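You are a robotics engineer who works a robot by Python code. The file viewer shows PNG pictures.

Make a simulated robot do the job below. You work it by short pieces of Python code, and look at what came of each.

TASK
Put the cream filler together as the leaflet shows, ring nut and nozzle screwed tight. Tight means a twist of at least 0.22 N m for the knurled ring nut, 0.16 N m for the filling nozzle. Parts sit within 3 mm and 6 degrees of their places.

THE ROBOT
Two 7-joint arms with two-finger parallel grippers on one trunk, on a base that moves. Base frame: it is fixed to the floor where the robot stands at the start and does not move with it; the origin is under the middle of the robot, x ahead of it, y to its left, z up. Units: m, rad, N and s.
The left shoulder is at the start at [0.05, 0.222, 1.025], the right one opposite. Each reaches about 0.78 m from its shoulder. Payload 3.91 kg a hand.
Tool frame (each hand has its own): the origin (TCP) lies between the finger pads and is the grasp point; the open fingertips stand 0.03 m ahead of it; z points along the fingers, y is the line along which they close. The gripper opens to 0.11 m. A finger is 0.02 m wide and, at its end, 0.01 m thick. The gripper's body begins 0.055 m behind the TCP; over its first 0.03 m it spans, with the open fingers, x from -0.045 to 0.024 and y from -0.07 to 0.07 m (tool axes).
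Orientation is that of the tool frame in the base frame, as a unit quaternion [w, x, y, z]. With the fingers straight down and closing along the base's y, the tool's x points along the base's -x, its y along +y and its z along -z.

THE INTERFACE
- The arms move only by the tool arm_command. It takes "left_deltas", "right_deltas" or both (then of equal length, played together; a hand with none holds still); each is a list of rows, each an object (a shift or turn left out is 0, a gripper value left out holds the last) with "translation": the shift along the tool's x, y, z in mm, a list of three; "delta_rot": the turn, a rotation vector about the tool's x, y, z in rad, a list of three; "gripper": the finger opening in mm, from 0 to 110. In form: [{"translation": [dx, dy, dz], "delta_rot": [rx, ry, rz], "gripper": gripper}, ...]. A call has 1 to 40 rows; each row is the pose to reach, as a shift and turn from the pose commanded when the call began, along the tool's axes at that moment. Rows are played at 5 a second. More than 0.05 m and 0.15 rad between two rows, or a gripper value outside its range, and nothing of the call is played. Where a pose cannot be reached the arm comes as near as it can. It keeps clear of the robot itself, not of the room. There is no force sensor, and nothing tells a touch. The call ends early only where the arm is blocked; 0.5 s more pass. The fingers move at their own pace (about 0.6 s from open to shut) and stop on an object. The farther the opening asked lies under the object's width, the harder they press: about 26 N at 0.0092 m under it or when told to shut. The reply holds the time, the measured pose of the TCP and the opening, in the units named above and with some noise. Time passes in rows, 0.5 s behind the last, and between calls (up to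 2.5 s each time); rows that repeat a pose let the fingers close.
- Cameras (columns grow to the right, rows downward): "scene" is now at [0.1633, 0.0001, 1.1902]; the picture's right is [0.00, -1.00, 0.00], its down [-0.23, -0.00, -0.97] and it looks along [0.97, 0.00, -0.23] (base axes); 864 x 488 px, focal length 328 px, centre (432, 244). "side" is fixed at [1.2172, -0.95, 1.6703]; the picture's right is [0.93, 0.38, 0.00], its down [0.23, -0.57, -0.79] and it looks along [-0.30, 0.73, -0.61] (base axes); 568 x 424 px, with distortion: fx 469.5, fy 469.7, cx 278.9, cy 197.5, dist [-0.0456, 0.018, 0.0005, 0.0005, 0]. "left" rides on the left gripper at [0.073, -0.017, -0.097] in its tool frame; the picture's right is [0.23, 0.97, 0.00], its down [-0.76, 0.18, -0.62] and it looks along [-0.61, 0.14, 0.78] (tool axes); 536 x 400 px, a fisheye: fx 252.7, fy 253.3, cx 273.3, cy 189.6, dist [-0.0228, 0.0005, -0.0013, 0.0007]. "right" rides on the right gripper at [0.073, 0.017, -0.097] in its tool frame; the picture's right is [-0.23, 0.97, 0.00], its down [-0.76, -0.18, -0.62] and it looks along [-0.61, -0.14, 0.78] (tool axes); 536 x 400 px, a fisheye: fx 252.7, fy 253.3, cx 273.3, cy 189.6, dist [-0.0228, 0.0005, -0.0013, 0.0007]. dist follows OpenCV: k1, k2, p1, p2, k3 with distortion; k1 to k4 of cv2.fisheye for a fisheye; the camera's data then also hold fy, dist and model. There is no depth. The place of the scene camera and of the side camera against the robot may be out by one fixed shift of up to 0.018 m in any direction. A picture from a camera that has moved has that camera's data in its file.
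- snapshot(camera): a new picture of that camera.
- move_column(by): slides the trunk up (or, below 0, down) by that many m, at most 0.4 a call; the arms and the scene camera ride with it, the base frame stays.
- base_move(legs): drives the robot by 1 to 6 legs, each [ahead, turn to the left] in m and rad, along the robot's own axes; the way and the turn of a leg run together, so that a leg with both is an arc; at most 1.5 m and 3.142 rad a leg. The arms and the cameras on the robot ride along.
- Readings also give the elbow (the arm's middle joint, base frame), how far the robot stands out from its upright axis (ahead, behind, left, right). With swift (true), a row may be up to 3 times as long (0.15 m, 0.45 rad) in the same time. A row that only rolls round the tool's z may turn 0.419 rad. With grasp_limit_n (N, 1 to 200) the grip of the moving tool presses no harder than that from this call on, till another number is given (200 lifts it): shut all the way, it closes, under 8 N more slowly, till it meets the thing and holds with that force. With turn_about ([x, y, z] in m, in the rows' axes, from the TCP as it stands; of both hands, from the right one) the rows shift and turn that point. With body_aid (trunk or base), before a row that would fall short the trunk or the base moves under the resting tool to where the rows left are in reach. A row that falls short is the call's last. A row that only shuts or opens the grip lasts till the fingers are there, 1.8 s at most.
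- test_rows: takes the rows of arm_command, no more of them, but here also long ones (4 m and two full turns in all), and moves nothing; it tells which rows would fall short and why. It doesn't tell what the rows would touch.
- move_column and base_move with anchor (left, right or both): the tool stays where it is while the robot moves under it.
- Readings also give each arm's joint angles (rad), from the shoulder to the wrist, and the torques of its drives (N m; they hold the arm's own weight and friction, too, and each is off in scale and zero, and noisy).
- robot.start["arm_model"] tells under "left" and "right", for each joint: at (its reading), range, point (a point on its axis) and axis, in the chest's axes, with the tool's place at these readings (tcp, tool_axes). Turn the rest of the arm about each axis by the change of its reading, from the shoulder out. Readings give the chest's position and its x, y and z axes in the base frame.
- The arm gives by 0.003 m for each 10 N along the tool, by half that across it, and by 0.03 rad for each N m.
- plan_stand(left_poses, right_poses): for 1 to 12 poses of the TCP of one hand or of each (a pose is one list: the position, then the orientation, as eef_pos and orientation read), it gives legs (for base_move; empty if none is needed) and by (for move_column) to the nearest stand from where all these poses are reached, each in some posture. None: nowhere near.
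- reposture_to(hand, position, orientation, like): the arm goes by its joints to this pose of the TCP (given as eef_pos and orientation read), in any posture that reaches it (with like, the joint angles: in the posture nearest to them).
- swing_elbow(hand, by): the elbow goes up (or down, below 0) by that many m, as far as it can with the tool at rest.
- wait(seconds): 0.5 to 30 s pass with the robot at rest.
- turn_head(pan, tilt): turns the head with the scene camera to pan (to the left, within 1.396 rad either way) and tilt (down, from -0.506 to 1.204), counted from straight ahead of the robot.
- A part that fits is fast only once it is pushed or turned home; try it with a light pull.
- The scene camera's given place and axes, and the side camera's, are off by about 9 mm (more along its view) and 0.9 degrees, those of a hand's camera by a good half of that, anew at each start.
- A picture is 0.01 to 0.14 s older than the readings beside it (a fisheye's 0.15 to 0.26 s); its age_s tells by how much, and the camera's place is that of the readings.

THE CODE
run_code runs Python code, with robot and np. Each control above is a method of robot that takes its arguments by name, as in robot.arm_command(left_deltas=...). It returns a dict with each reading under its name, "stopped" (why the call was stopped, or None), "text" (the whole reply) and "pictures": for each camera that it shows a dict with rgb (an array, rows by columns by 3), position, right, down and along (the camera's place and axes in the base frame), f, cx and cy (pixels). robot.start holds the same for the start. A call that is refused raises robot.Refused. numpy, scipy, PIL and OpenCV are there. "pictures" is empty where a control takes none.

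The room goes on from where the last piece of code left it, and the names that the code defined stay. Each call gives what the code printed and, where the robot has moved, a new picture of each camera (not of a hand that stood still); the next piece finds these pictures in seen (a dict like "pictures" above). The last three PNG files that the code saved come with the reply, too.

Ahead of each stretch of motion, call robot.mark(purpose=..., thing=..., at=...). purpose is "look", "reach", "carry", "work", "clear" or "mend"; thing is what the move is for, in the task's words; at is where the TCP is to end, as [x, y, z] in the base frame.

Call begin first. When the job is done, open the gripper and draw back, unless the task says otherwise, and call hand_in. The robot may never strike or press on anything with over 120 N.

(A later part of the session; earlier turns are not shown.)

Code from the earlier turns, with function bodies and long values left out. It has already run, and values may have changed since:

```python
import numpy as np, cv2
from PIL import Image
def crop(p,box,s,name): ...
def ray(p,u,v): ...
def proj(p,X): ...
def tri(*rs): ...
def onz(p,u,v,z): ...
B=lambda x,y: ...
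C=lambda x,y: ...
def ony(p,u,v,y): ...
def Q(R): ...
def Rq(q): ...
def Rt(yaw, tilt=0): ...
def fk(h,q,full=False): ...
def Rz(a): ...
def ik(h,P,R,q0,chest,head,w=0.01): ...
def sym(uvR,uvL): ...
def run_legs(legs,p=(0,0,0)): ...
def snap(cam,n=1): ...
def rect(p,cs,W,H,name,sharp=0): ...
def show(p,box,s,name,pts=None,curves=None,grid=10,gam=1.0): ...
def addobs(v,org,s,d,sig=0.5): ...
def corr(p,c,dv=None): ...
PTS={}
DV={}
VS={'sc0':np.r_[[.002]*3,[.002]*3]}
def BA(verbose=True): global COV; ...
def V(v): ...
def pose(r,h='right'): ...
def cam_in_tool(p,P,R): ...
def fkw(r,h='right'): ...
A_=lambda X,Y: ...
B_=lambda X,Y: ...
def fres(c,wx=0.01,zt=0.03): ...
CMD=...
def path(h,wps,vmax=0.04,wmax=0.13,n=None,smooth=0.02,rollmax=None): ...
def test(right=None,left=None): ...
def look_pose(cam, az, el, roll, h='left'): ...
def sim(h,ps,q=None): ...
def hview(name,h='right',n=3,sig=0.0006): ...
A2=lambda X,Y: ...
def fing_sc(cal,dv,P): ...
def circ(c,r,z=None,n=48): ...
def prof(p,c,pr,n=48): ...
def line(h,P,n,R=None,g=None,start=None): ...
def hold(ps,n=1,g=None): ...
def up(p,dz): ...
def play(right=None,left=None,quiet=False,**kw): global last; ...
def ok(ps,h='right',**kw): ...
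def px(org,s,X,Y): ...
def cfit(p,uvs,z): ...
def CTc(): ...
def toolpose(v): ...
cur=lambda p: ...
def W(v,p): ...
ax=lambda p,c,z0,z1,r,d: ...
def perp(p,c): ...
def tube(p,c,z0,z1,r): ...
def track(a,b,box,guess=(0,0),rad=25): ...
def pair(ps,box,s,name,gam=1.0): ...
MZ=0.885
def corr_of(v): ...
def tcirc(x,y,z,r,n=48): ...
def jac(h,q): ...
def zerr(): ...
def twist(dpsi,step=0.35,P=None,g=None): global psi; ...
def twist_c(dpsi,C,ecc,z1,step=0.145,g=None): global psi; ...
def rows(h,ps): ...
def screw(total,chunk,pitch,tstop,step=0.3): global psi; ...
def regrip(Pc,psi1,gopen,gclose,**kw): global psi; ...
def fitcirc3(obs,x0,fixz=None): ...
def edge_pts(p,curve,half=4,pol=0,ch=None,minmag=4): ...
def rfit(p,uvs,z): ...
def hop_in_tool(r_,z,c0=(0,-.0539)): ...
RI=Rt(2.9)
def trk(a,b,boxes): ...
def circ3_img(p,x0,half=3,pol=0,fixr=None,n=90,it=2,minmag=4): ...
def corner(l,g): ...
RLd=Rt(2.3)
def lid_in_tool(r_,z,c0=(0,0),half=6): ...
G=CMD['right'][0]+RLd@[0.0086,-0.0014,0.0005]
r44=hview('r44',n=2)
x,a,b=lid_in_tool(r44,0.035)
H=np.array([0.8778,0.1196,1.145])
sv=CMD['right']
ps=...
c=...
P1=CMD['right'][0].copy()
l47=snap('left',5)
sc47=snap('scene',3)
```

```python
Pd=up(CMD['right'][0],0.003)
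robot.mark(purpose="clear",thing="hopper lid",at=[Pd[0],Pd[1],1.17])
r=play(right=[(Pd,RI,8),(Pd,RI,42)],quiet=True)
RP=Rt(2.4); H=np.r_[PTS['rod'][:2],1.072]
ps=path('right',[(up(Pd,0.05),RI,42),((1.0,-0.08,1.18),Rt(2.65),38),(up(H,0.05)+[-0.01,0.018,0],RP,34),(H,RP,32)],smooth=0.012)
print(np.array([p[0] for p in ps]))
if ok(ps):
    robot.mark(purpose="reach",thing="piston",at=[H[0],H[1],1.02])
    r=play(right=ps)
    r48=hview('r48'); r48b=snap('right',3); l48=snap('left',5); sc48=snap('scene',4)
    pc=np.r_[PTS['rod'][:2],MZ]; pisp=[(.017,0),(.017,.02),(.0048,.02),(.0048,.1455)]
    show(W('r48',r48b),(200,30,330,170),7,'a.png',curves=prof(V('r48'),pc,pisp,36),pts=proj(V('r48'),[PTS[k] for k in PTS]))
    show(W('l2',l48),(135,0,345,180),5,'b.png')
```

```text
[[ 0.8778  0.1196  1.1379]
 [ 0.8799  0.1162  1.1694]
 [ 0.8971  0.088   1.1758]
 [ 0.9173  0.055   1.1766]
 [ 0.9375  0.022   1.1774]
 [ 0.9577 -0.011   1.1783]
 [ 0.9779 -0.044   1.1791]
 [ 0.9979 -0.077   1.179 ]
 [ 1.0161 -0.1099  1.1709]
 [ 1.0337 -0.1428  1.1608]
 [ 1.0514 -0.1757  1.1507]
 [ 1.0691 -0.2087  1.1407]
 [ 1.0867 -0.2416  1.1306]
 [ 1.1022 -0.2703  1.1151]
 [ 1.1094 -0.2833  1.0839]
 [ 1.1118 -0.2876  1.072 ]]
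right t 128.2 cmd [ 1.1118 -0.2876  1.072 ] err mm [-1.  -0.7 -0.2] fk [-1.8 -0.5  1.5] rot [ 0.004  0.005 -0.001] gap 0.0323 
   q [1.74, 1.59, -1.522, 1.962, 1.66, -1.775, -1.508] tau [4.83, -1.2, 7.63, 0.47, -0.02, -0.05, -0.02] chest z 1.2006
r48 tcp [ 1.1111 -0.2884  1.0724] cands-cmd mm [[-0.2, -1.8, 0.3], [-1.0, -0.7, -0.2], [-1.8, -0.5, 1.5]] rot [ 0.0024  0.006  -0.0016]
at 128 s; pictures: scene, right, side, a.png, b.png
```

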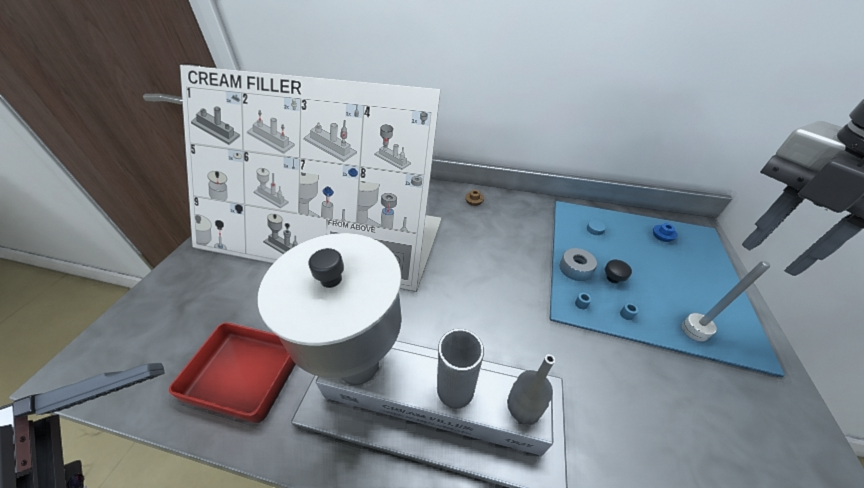

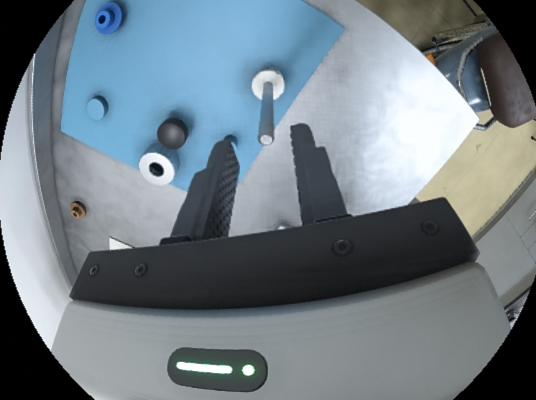

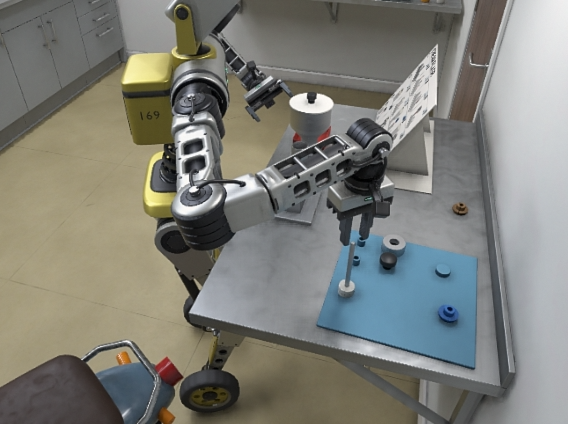

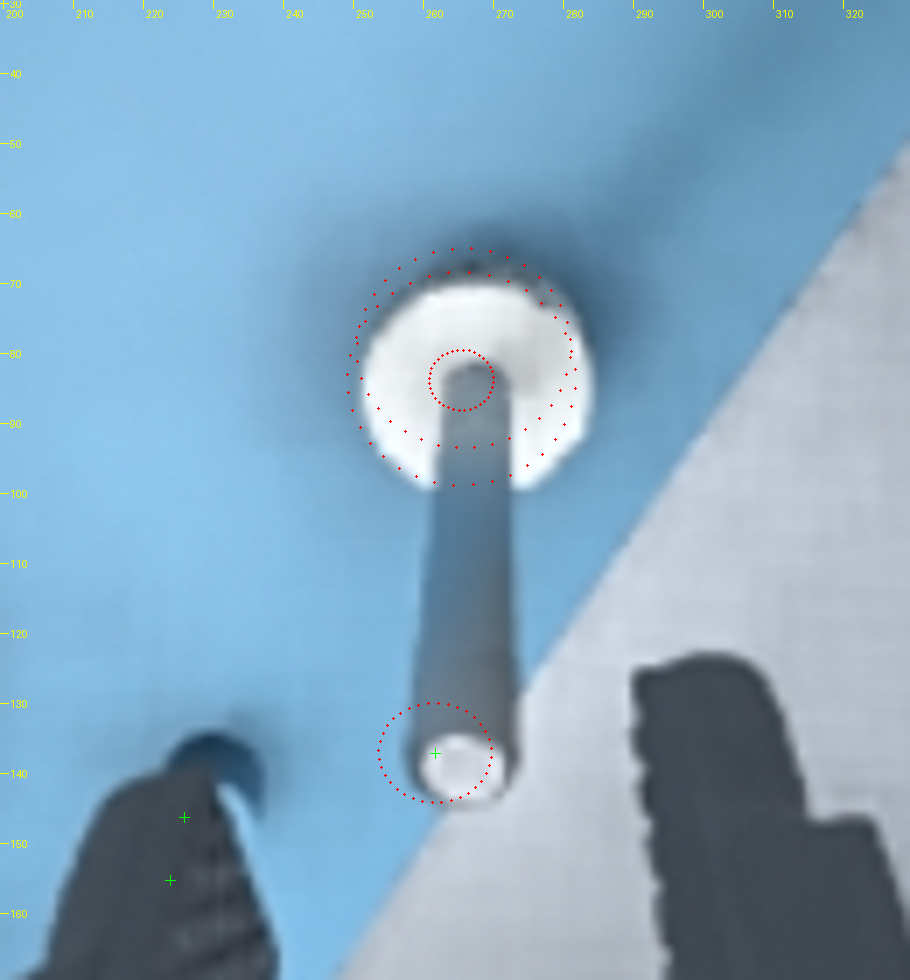

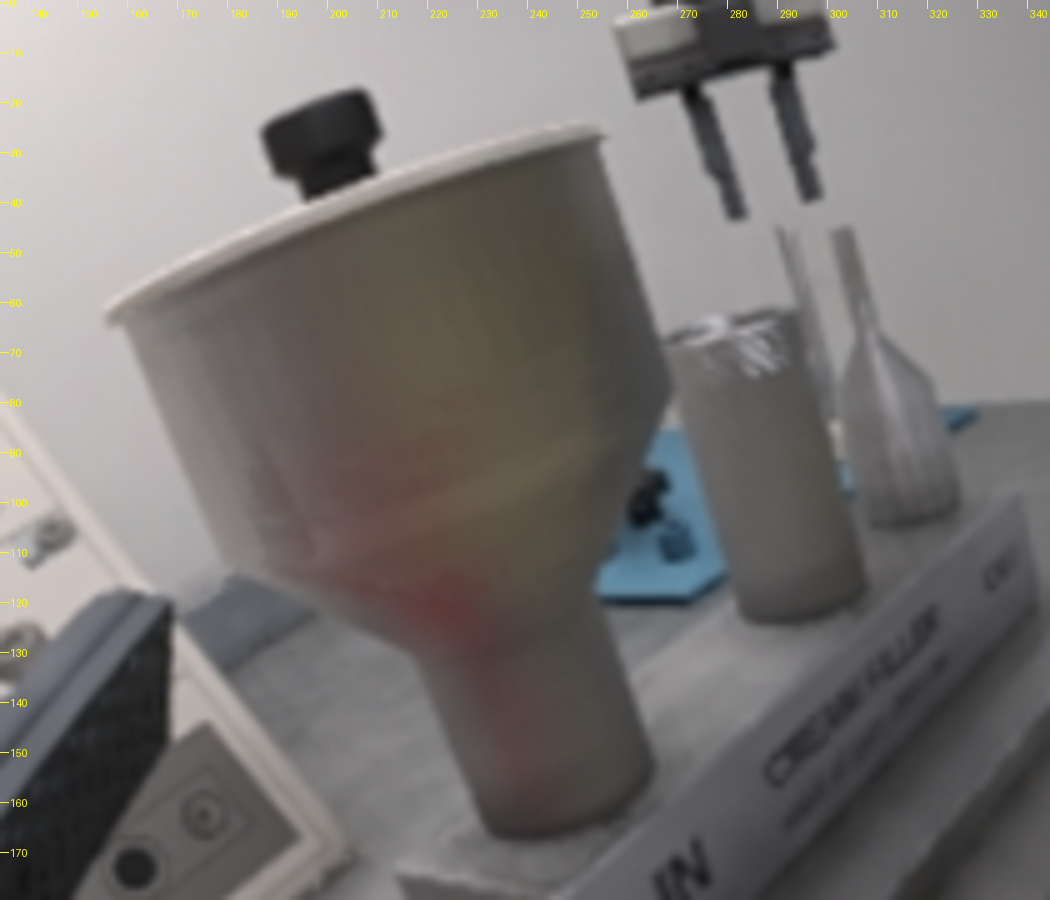

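```python
a=onz(CTc(),265.5,139.0,0.042); b=onz(CTc(),267.4,84.8,0.167); print(a,b)
G=CMD['right'][0]+RP@[a[0]+0.0006,a[1],0]; G[2]=1.0205
ps=[(up(G,dz),RP,g) for dz,g in ((0.04,30),(0.018,28),(0.004,26),(0,26))]
r=play(right=ps); r49=hview('r49',n=2)
show(r49,(215,45,315,200),7,'a.png',curves=[tcirc(-.0006,0,z,r_,36) for z,r_ in [(-.010,.0048),(.1155,.0048),(.1155,.017)]])
```

```text
[-0.0015  0.0008  0.042 ] [-0.0004  0.0003  0.167 ]
right t 129.5 cmd [ 1.1106 -0.2876  1.0205] err mm [-0.6  0.1  0. ] fk [-1.7  0.3  1.7] rot [ 0.006 -0.     0.001] gap 0.0261 
   q [1.635, 1.618, -1.593, 1.997, 1.588, -1.604, -1.511] tau [4.27, 0.01, 7.55, 0.53, -0.07, 0.13, -0.04] chest z 1.2006
r49 tcp [ 1.1101 -0.2877  1.0213] cands-cmd mm [[0.1, -0.7, 1.3], [-0.6, 0.1, 0.0], [-1.7, 0.3, 1.7]] rot [ 0.0061 -0.0023 -0.002 ]
at 129 s; pictures: scene, right, side, a.png
```

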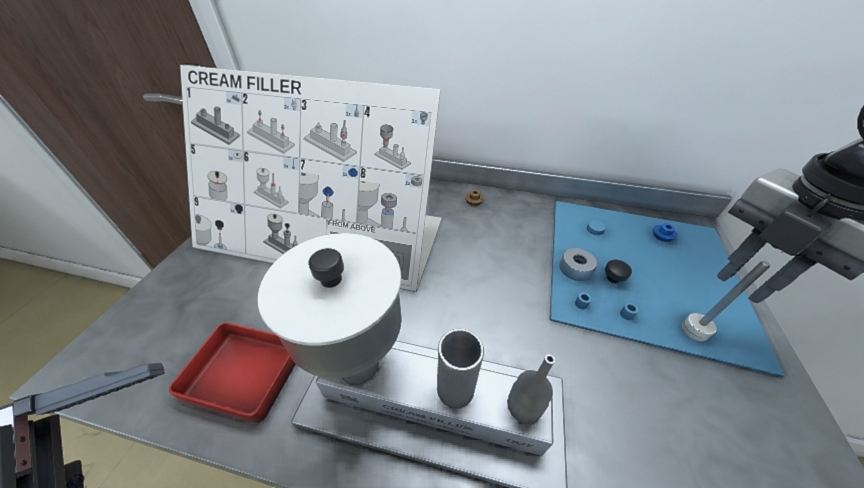

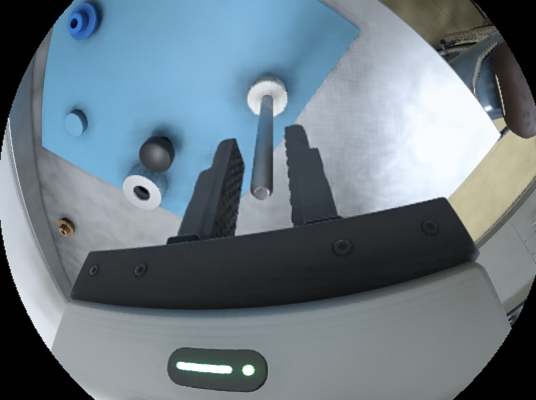

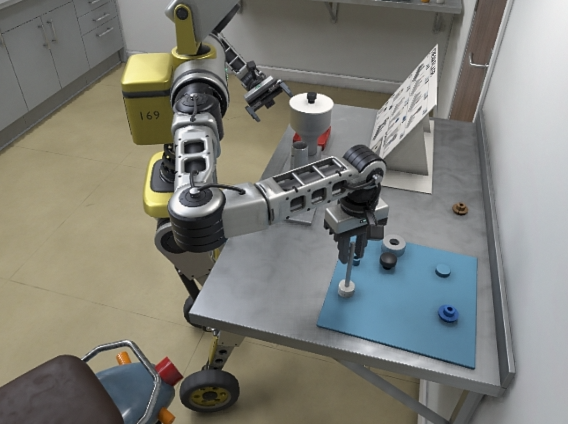

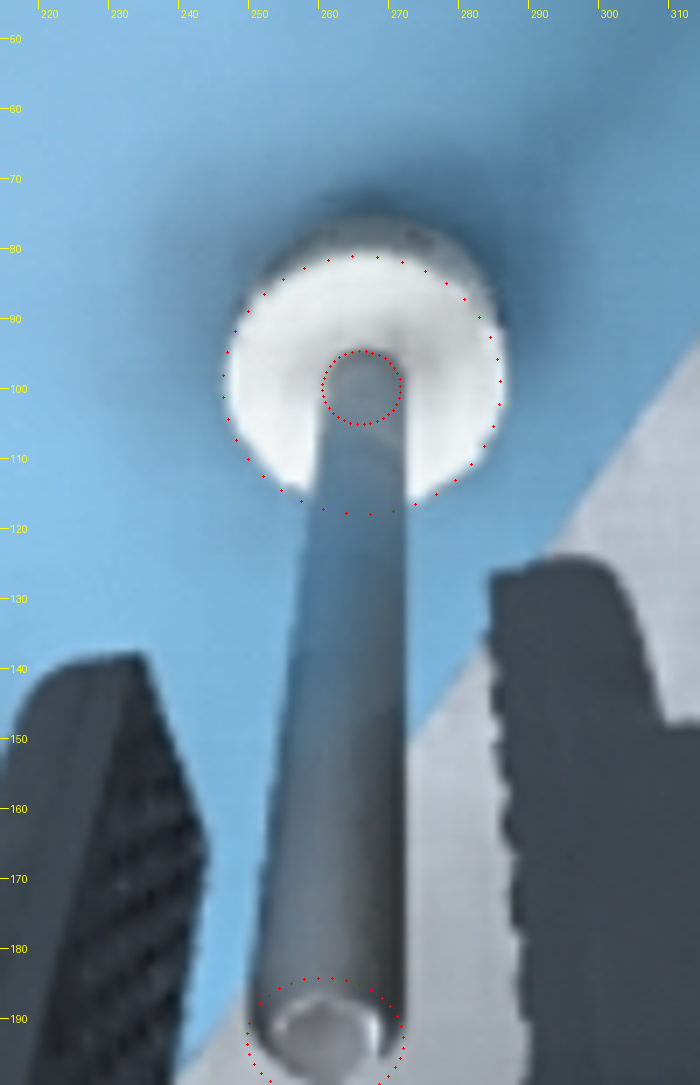

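```python
r=play(right=hold((G,RP,0),2)); r50=hview('r50',n=2)
H=np.array([0.891,0.0066,1.178])
sv=CMD['right']; CMD['right']=[up(G,0.008),RP,0]
ps=[(up(G,0.008),RP,0)]+path('right',[(up(G,0.06),RP,0),((1.03,-0.14,1.195),Rt(2.65),0),((0.91,-0.005,1.205),Rt(2.88),0),(H,RI,0)],vmax=0.035,smooth=0.015); CMD['right']=sv
robot.mark(purpose="carry",thing="piston into the barrel",at=[H[0],H[1],1.075])
if ok(ps) and ok(ps+[(up(H,-.05),RI,0),(up(H,-.11),RI,0)]) and r['right_finger_gap']>0.006:
    r=play(right=ps)
    r51=hview('r51'); l51=snap('left',5); sc51=snap('scene',3)
    c=PTS['bar']
    show(W('l2',l51),(240,0,320,100),9,'a.png',curves=tube(V('l2'),c,.95,1.027,.021)+tube(V('l2'),c,1.035,1.07,.0175)+tube(V('l2'),c,1.07,1.14,.005))
    show(W('sc2',sc51),(415,250,515,400),6,'b.png',curves=tube(V('sc2'),c,.95,1.027,.021)+tube(V('sc2'),c,1.035,1.07,.0175)+tube(V('sc2'),c,1.07,1.14,.005))
    show(r51,(215,45,315,200),7,'c.png',curves=[tcirc(-.0006,0,z,r_,36) for z,r_ in [(-.010,.0048),(.1155,.0048),(.1155,.017),(.151,.0185),(.151,.021)]])
```

```text
right t 130.2 cmd [ 1.1106 -0.2876  1.0205] err mm [-0.7  0.1 -0.1] fk [-1.7  0.3  1.7] rot [ 0.006 -0.     0.001] gap 0.0093 
   q [1.635, 1.618, -1.593, 1.997, 1.588, -1.604, -1.51] tau [4.46, -0.86, 7.68, 0.3, -0.05, 0.01, -0.06] chest z 1.2006
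r50 tcp [ 1.11   -0.2877  1.0212] cands-cmd mm [[-0.1, -0.7, 1.1], [-0.7, 0.1, -0.1], [-1.7, 0.3, 1.7]] rot [ 0.0057 -0.0017 -0.0021]
right t 134.0 cmd [0.891  0.0066 1.178 ] err mm [-0.3  0.   0. ] fk [-0.   0.6 -0. ] rot [-0.002 -0.002  0.001] gap 0.0093 
   q [2.073, 0.522, -1.44, 2.094, 2.14, -1.67, -0.763] tau [7.45, 0.74, 6.46, -1.9, 0.0, 0.05, -0.07] chest z 1.1981
r51 tcp [0.8911 0.0068 1.178 ] cands-cmd mm [[0.6, 0.1, -0.1], [-0.3, 0.0, 0.0], [-0.0, 0.6, -0.0]] rot [-0.0016 -0.0053  0.0025]
at 134 s; pictures: scene, right, side, a.png, b.png, c.png
```

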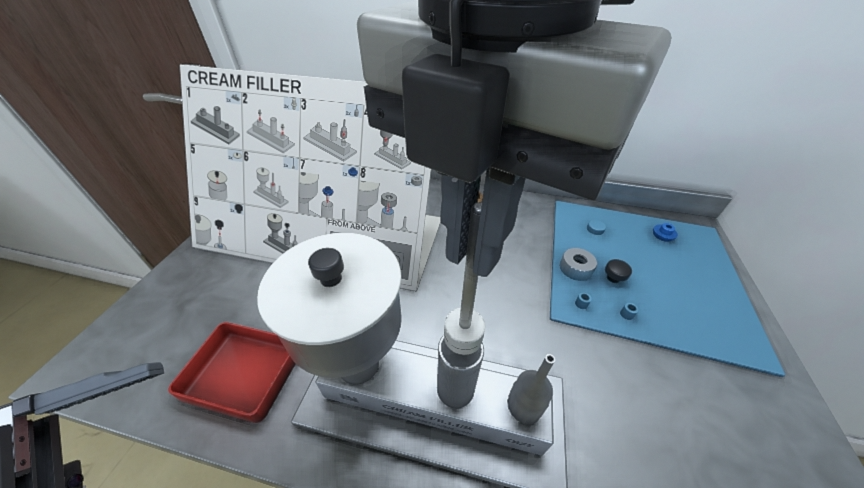

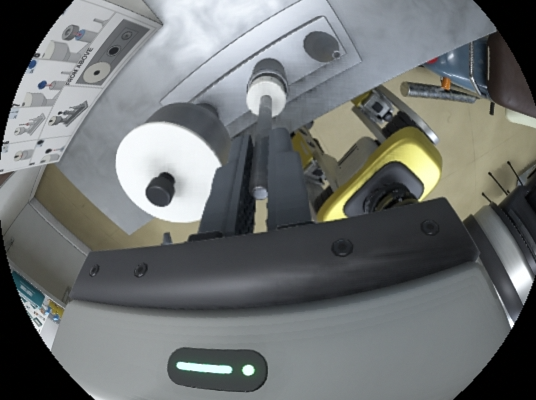

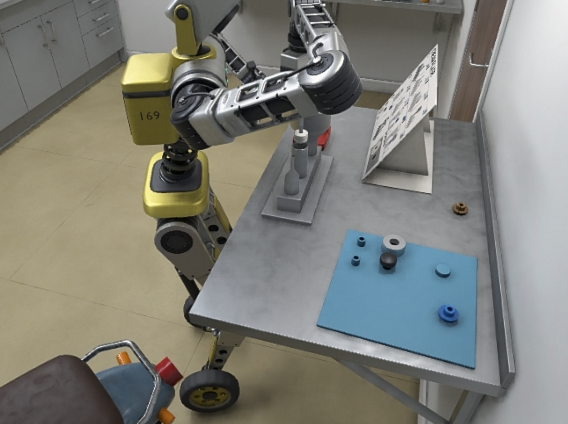

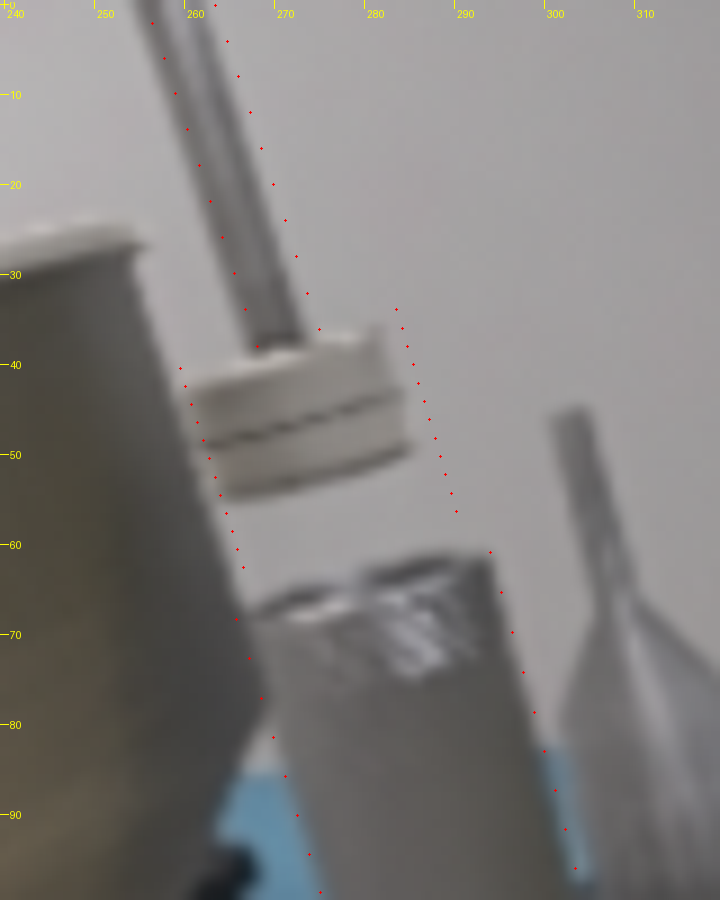

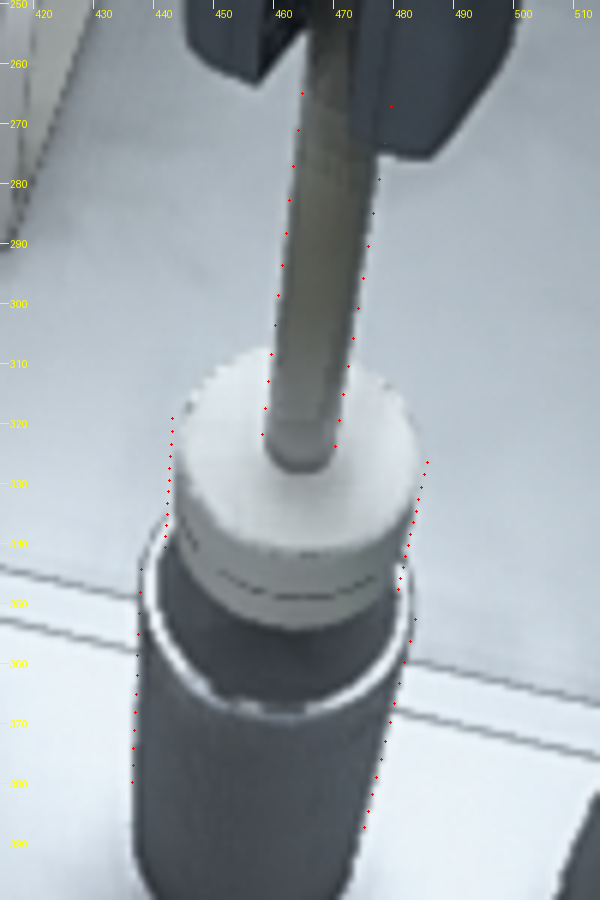

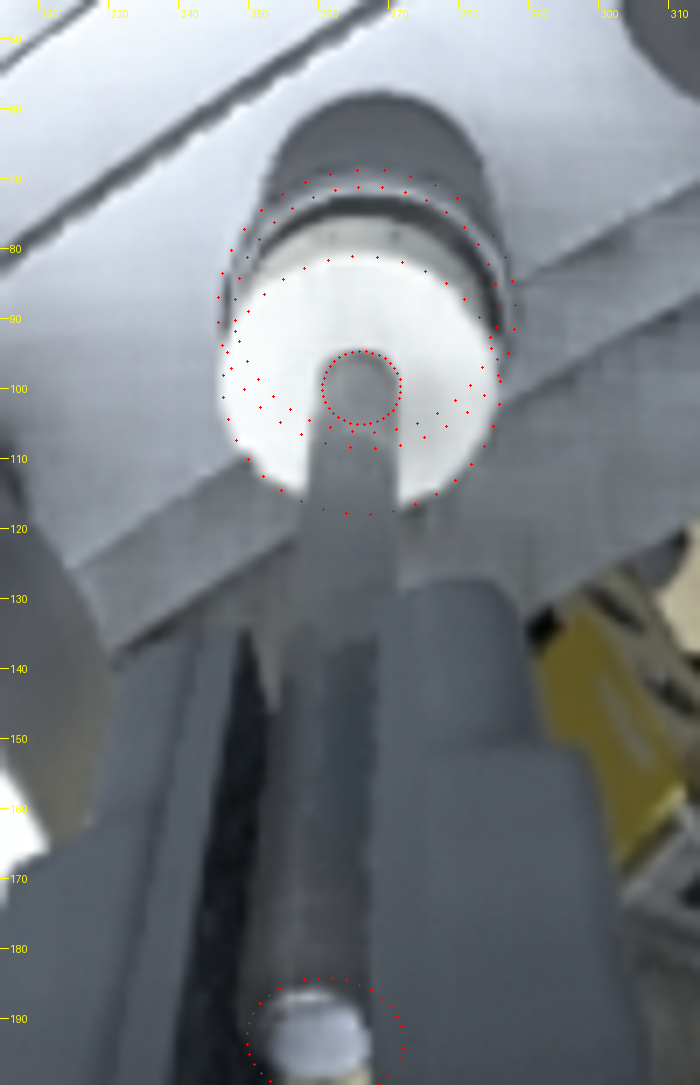

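```python
P1=CMD['right'][0]+[-0.00185,-0.00085,0]
r=play(right=[(up(P1,-0.006),RI,0),(up(P1,-0.013),RI,0)])
r52=hview('r52'); l52=snap('left',5); sc52=snap('scene',3)
show(W('l2',l52),(250,20,310,90),12,'a.png',curves=tube(V('l2'),c,.95,1.027,.021)+tube(V('l2'),c,1.025,1.055,.017)+tube(V('l2'),c,1.05,1.14,.005))
show(W('sc2',sc52),(425,290,500,385),9,'b.png',curves=tube(V('sc2'),c,.95,1.027,.021)+tube(V('sc2'),c,1.025,1.055,.017)+tube(V('sc2'),c,1.05,1.14,.005))
show(r52,(230,50,305,130),11,'c.png',curves=[tcirc(-.0006,-.0006,z,r_,36) for z,r_ in [(.1155,.017),(.138,.0185),(.138,.021)]])
```

```text
right t 134.7 cmd [0.8891 0.0057 1.165 ] err mm [0.  2.  1.7] fk [0.1 0.7 1.1] rot [-0.002 -0.002  0.001] gap 0.0093 
   q [2.053, 0.524, -1.452, 2.124, 2.115, -1.648, -0.745] tau [7.58, 0.45, 6.2, -1.71, -0.07, 0.12, -0.02] chest z 1.1981
r52 tcp [0.8892 0.0064 1.1661] cands-cmd mm [[0.0, 0.0, 1.7], [0.0, 2.0, 1.7], [0.1, 0.7, 1.1]] rot [-0.0019  0.     -0.0001]
at 135 s; pictures: scene, right, side, a.png, b.png, c.png
```

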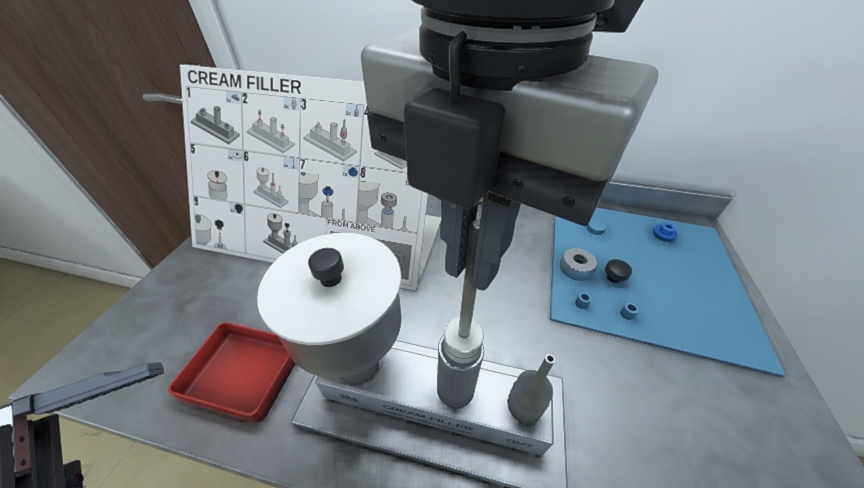

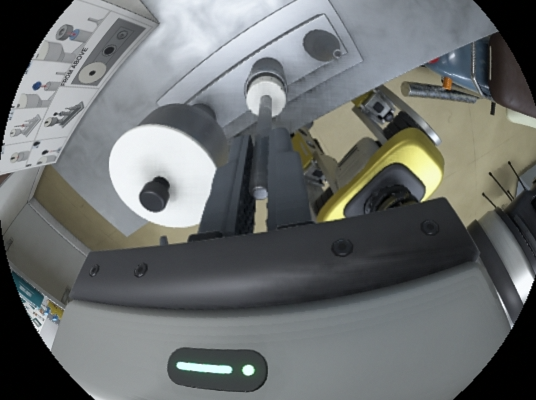

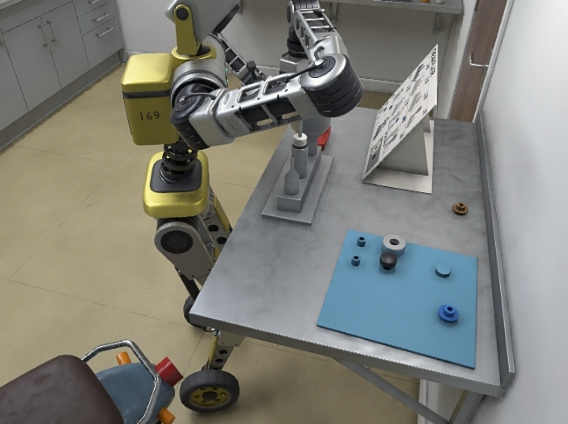

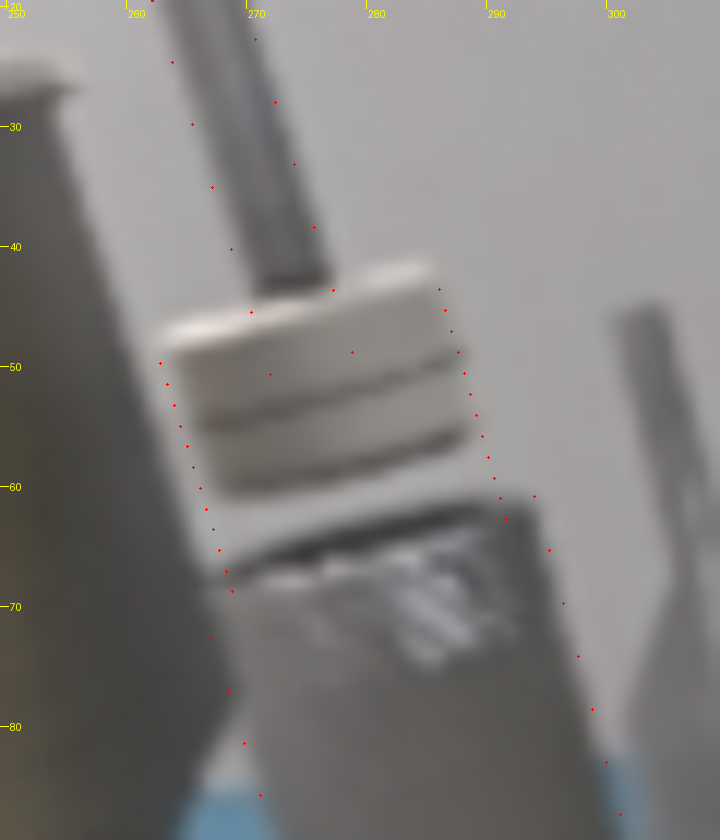

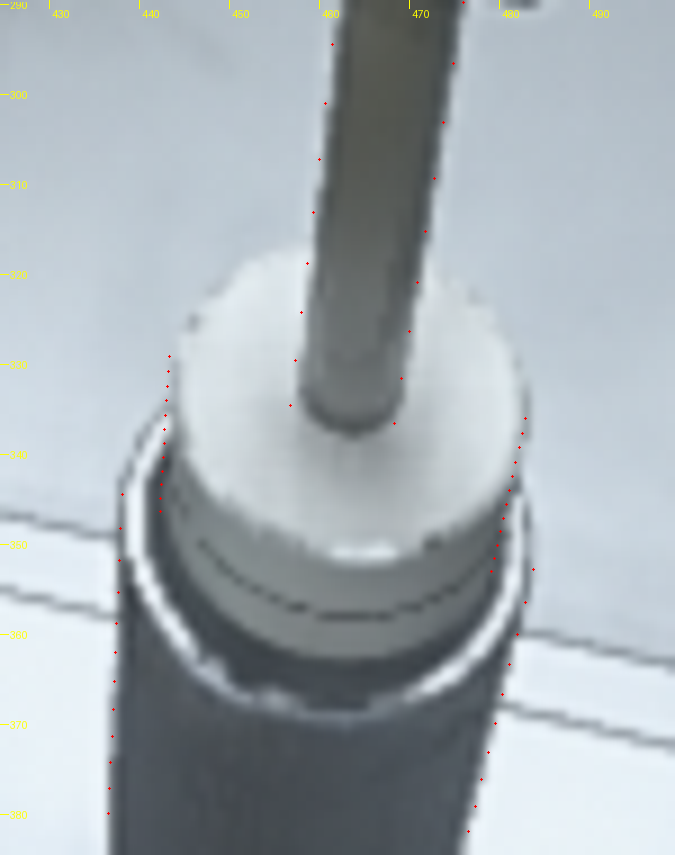

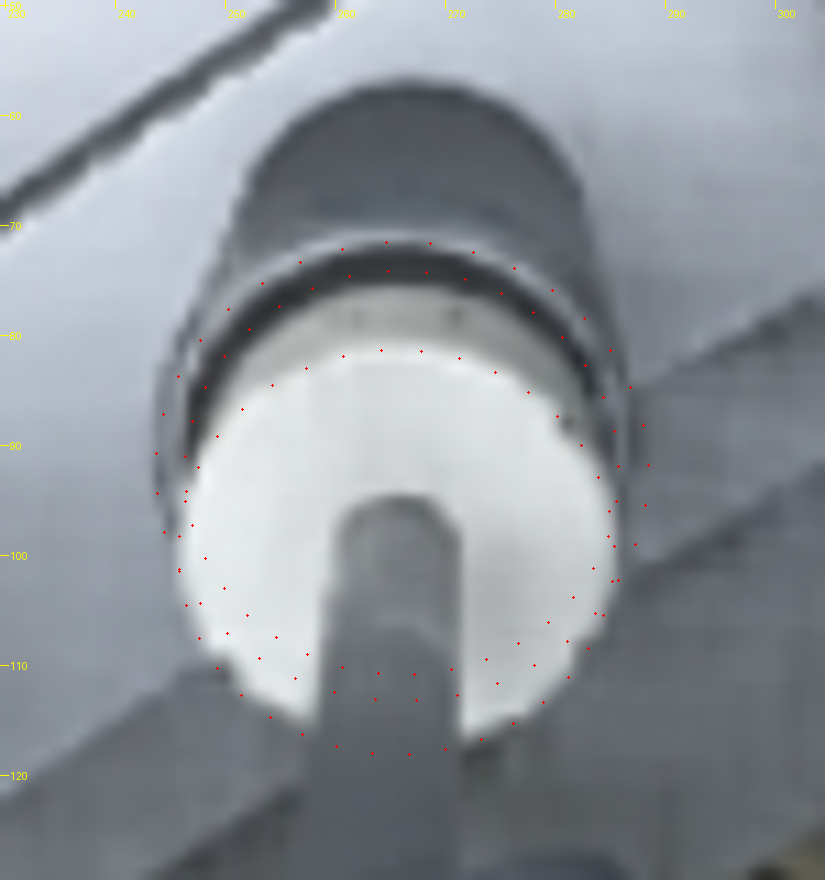

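```python
P2=CMD['right'][0]+[0.0003,0.0002,0]
robot.mark(purpose="work",thing="slide the piston down the barrel",at=[P2[0],P2[1],1.07])
ps=[(up(P2,-d),RI,0) for d in (0.004,0.009,0.015,0.025,0.04,0.056,0.071,0.082,0.088)]
r=play(right=ps); r53=hview('r53'); l53=snap('left',5)
show(r53,(200,50,330,210),6,'a.png',gam=0.7,curves=[tcirc(-.0006,-.0006,z,r_,36) for z,r_ in [(-.01,.0048),(.05,.0185)]])
```

```text
right t 136.9 cmd [0.8894 0.0059 1.077 ] err mm [0.1 0.1 1.6] fk [-0.6  1.2  1.4] rot [-0.    -0.004  0.001] gap 0.0093 
   q [1.916, 0.525, -1.618, 2.255, 1.881, -1.485, -0.682] tau [7.53, 0.08, 6.38, -0.84, 0.07, 0.02, -0.03] chest z 1.198
r53 tcp [0.8891 0.0059 1.0777] cands-cmd mm [[-0.9, -1.3, -0.4], [0.1, 0.1, 1.6], [-0.6, 1.2, 1.4]] rot [-0.0016 -0.003   0.0028]
at 137 s; pictures: scene, right, side, a.png
```

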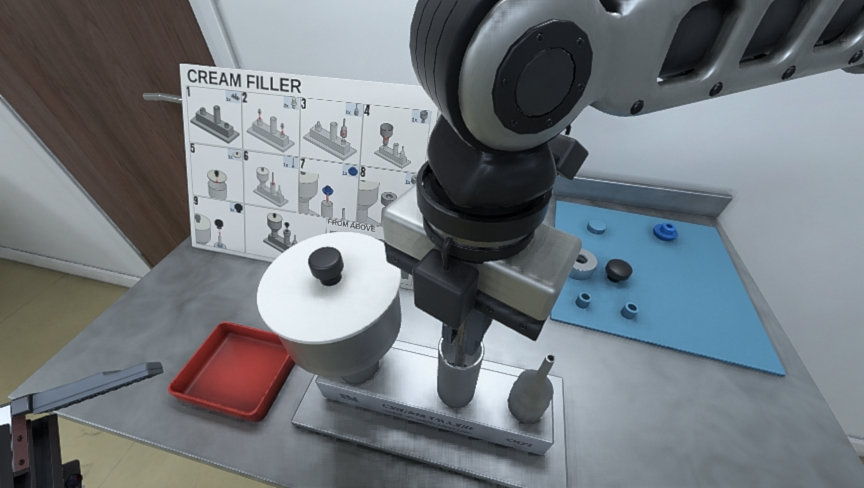

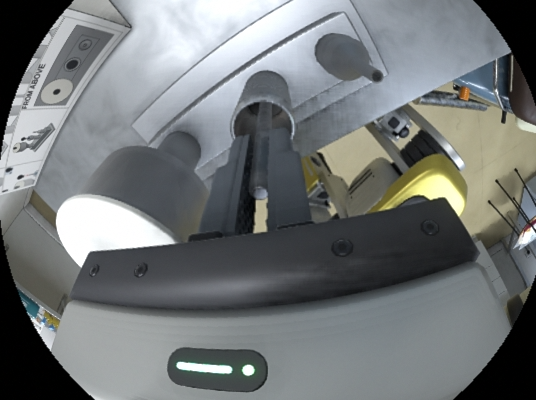

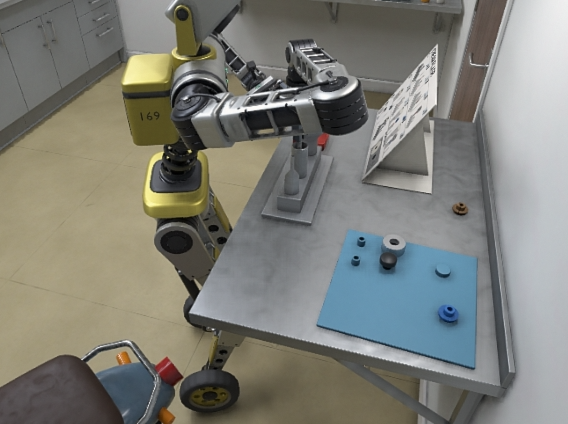

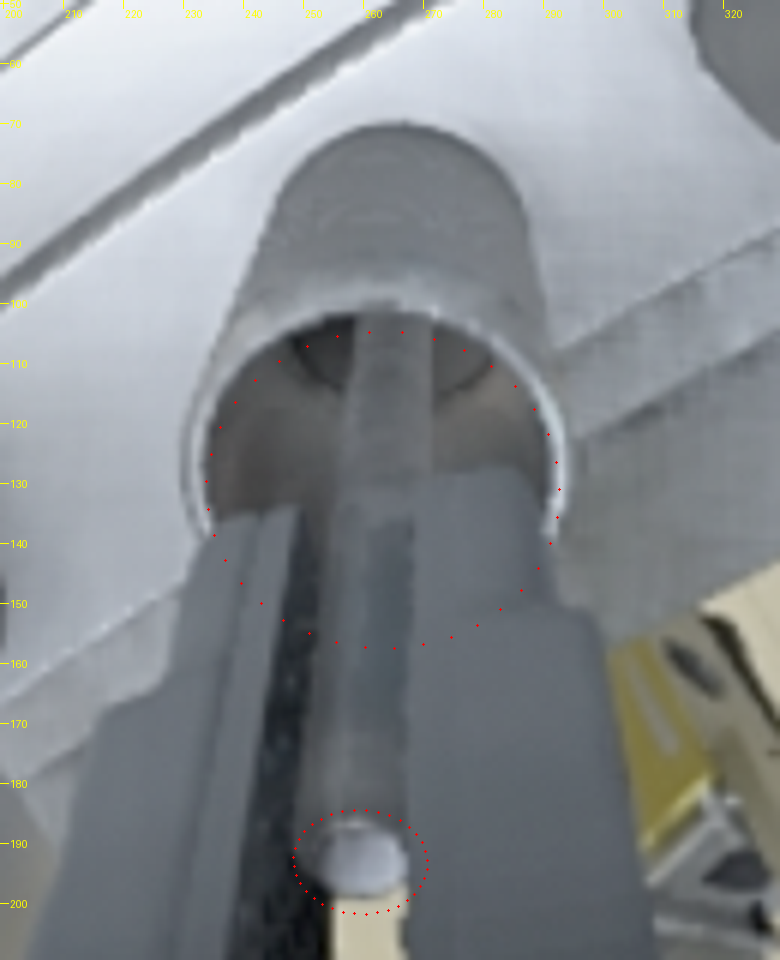

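```python
P3=CMD['right'][0]+RI@[0.0007,0,0]
base=np.array(r['right_joint torques'])
def fz(r,base):
    J=jac('right',r['right_joint angles'])[2,:4]; d=(np.array(r['right_joint torques'])-base)[:4]
    return float(-J@d/(J@J))
for d in (0.007,0.011,0.015):
    r=play(right=[(up(P3,-d+0.002),RI,0),(up(P3,-d),RI,0)]); F=fz(r,base); print('push N',round(F,1))
    if F>5: break
r54=hview('r54'); l54=snap('left',5)
print(track(r53,r54,(250,180,268,203),(0,0),8))
pair([l53,l54],(240,0,320,100),7,'a.png')
```

```text
right t 137.5 cmd [0.8901 0.0058 1.07  ] err mm [-1.2  0.8  2.4] fk [-0.8  1.7  3.4] rot [-0.002 -0.002  0.003] gap 0.0093 
   q [1.904, 0.525, -1.627, 2.258, 1.862, -1.478, -0.682] tau [7.36, -0.26, 5.01, -0.63, 0.03, -0.05, -0.04] chest z 1.1982
push N 3.3
right t 138.3 cmd [0.8901 0.0058 1.066 ] err mm [-0.9  0.5  6.3] fk [-0.6 -0.7  6.5] rot [ 0.     0.    -0.001] gap 0.0093 
   q [1.901, 0.531, -1.627, 2.258, 1.861, -1.478, -0.686] tau [4.72, -0.21, 1.92, 0.38, -0.18, 0.03, -0.07] chest z 1.1975
push N 15.1
r54 tcp [0.8899 0.0059 1.0726] cands-cmd mm [[0.9, 0.4, 6.9], [-0.9, 0.5, 6.3], [-0.6, -0.7, 6.5]] rot [ 0.0021 -0.0031  0.0018]
(array([-0.1415,  0.066 ]), 0.9977430105209351)
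at 138 s; pictures: scene, right, side, a.png
```

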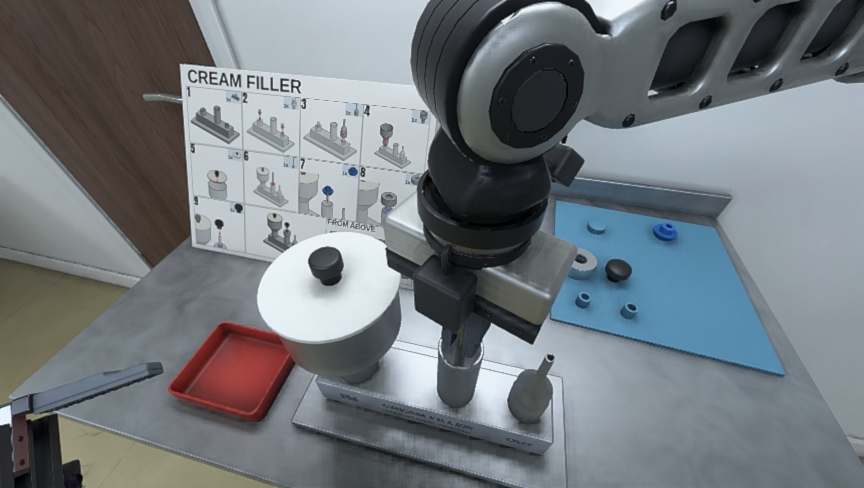

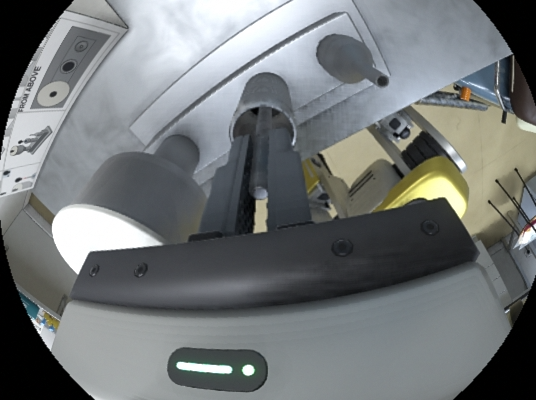

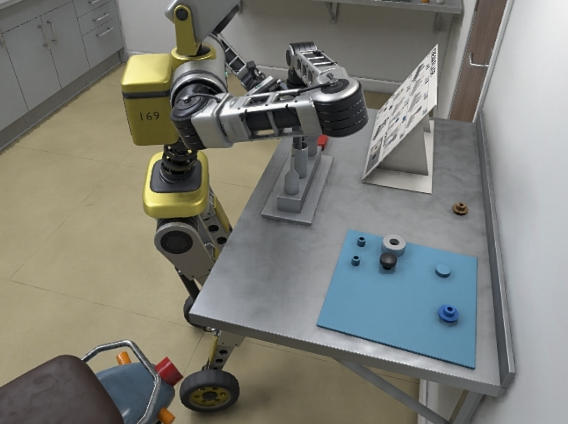

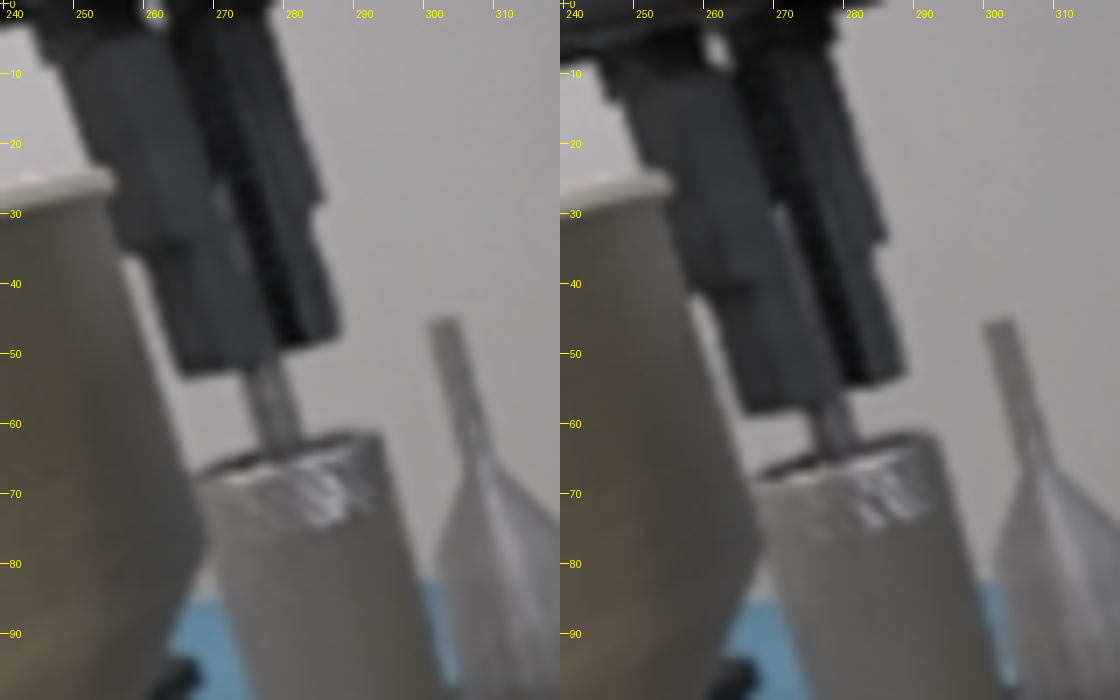

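```python
addobs('r42',(100,0),2.5,dict(blue=(55,235)),0.7); VS['r42']=np.r_[[.003]*3,[.002]*3]
bc=np.r_[PTS['blue'][:2],MZ]; bushp=[(.0055,.0255),(.010,.0255),(.010,.013),(.0205,.013),(.0205,.009),(.017,0)]
def multi(items,name,s):
    ims=[]
    for v,c_,pr_,hw in items:
        p=V(v) if isinstance(v,str) else v; u=proj(p,up(c_,0.012))[0].round().astype(int); k=s/(2*hw)
        show(p,(u[0]-hw,u[1]-hw,u[0]+hw,u[1]+hw),k,'t.png',curves=prof(p,c_,pr_,30),gam=0.75,grid=0); ims.append(np.array(Image.open('t.png'))[:s-2,:s-2])
    import os; os.remove('t.png'); Image.fromarray(np.hstack(ims)).save(name)
DV['r43']=np.zeros(6)
multi([('sc2',bc,bushp,18),('r12',bc,bushp,26),('r43',bc,bushp,40)],'a.png',520)
nc=np.r_[PTS['nut'][:2],MZ]; nutp=[(.0112,.025),(.0265,.025),(.027,0)]
multi([('sc2',nc,nutp,24),('r15',nc,nutp,28),('r32',nc,nutp,32)],'b.png',520)
kp=tri(ray(V('r32'),327.3,60.5),ray(V('r15'),489.5,128.5),ray(V('sc2'),618.3,268.5));print(kp)
kc=np.r_[kp[0][:2],MZ]; knp=[(.018,.029),(.018,.017),(.009,.017),(.009,0)]
multi([('sc2',kc,knp,20),('r15',kc,knp,22),('r5',kc,knp,18)],'c.png',520)
```

```text
(array([ 1.1775, -0.1802,  0.9107]), [0.000763969327267071, 0.0015385304533752542, 0.0008054349006537506])
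at 138 s; pictures: a.png, b.png, c.png
```

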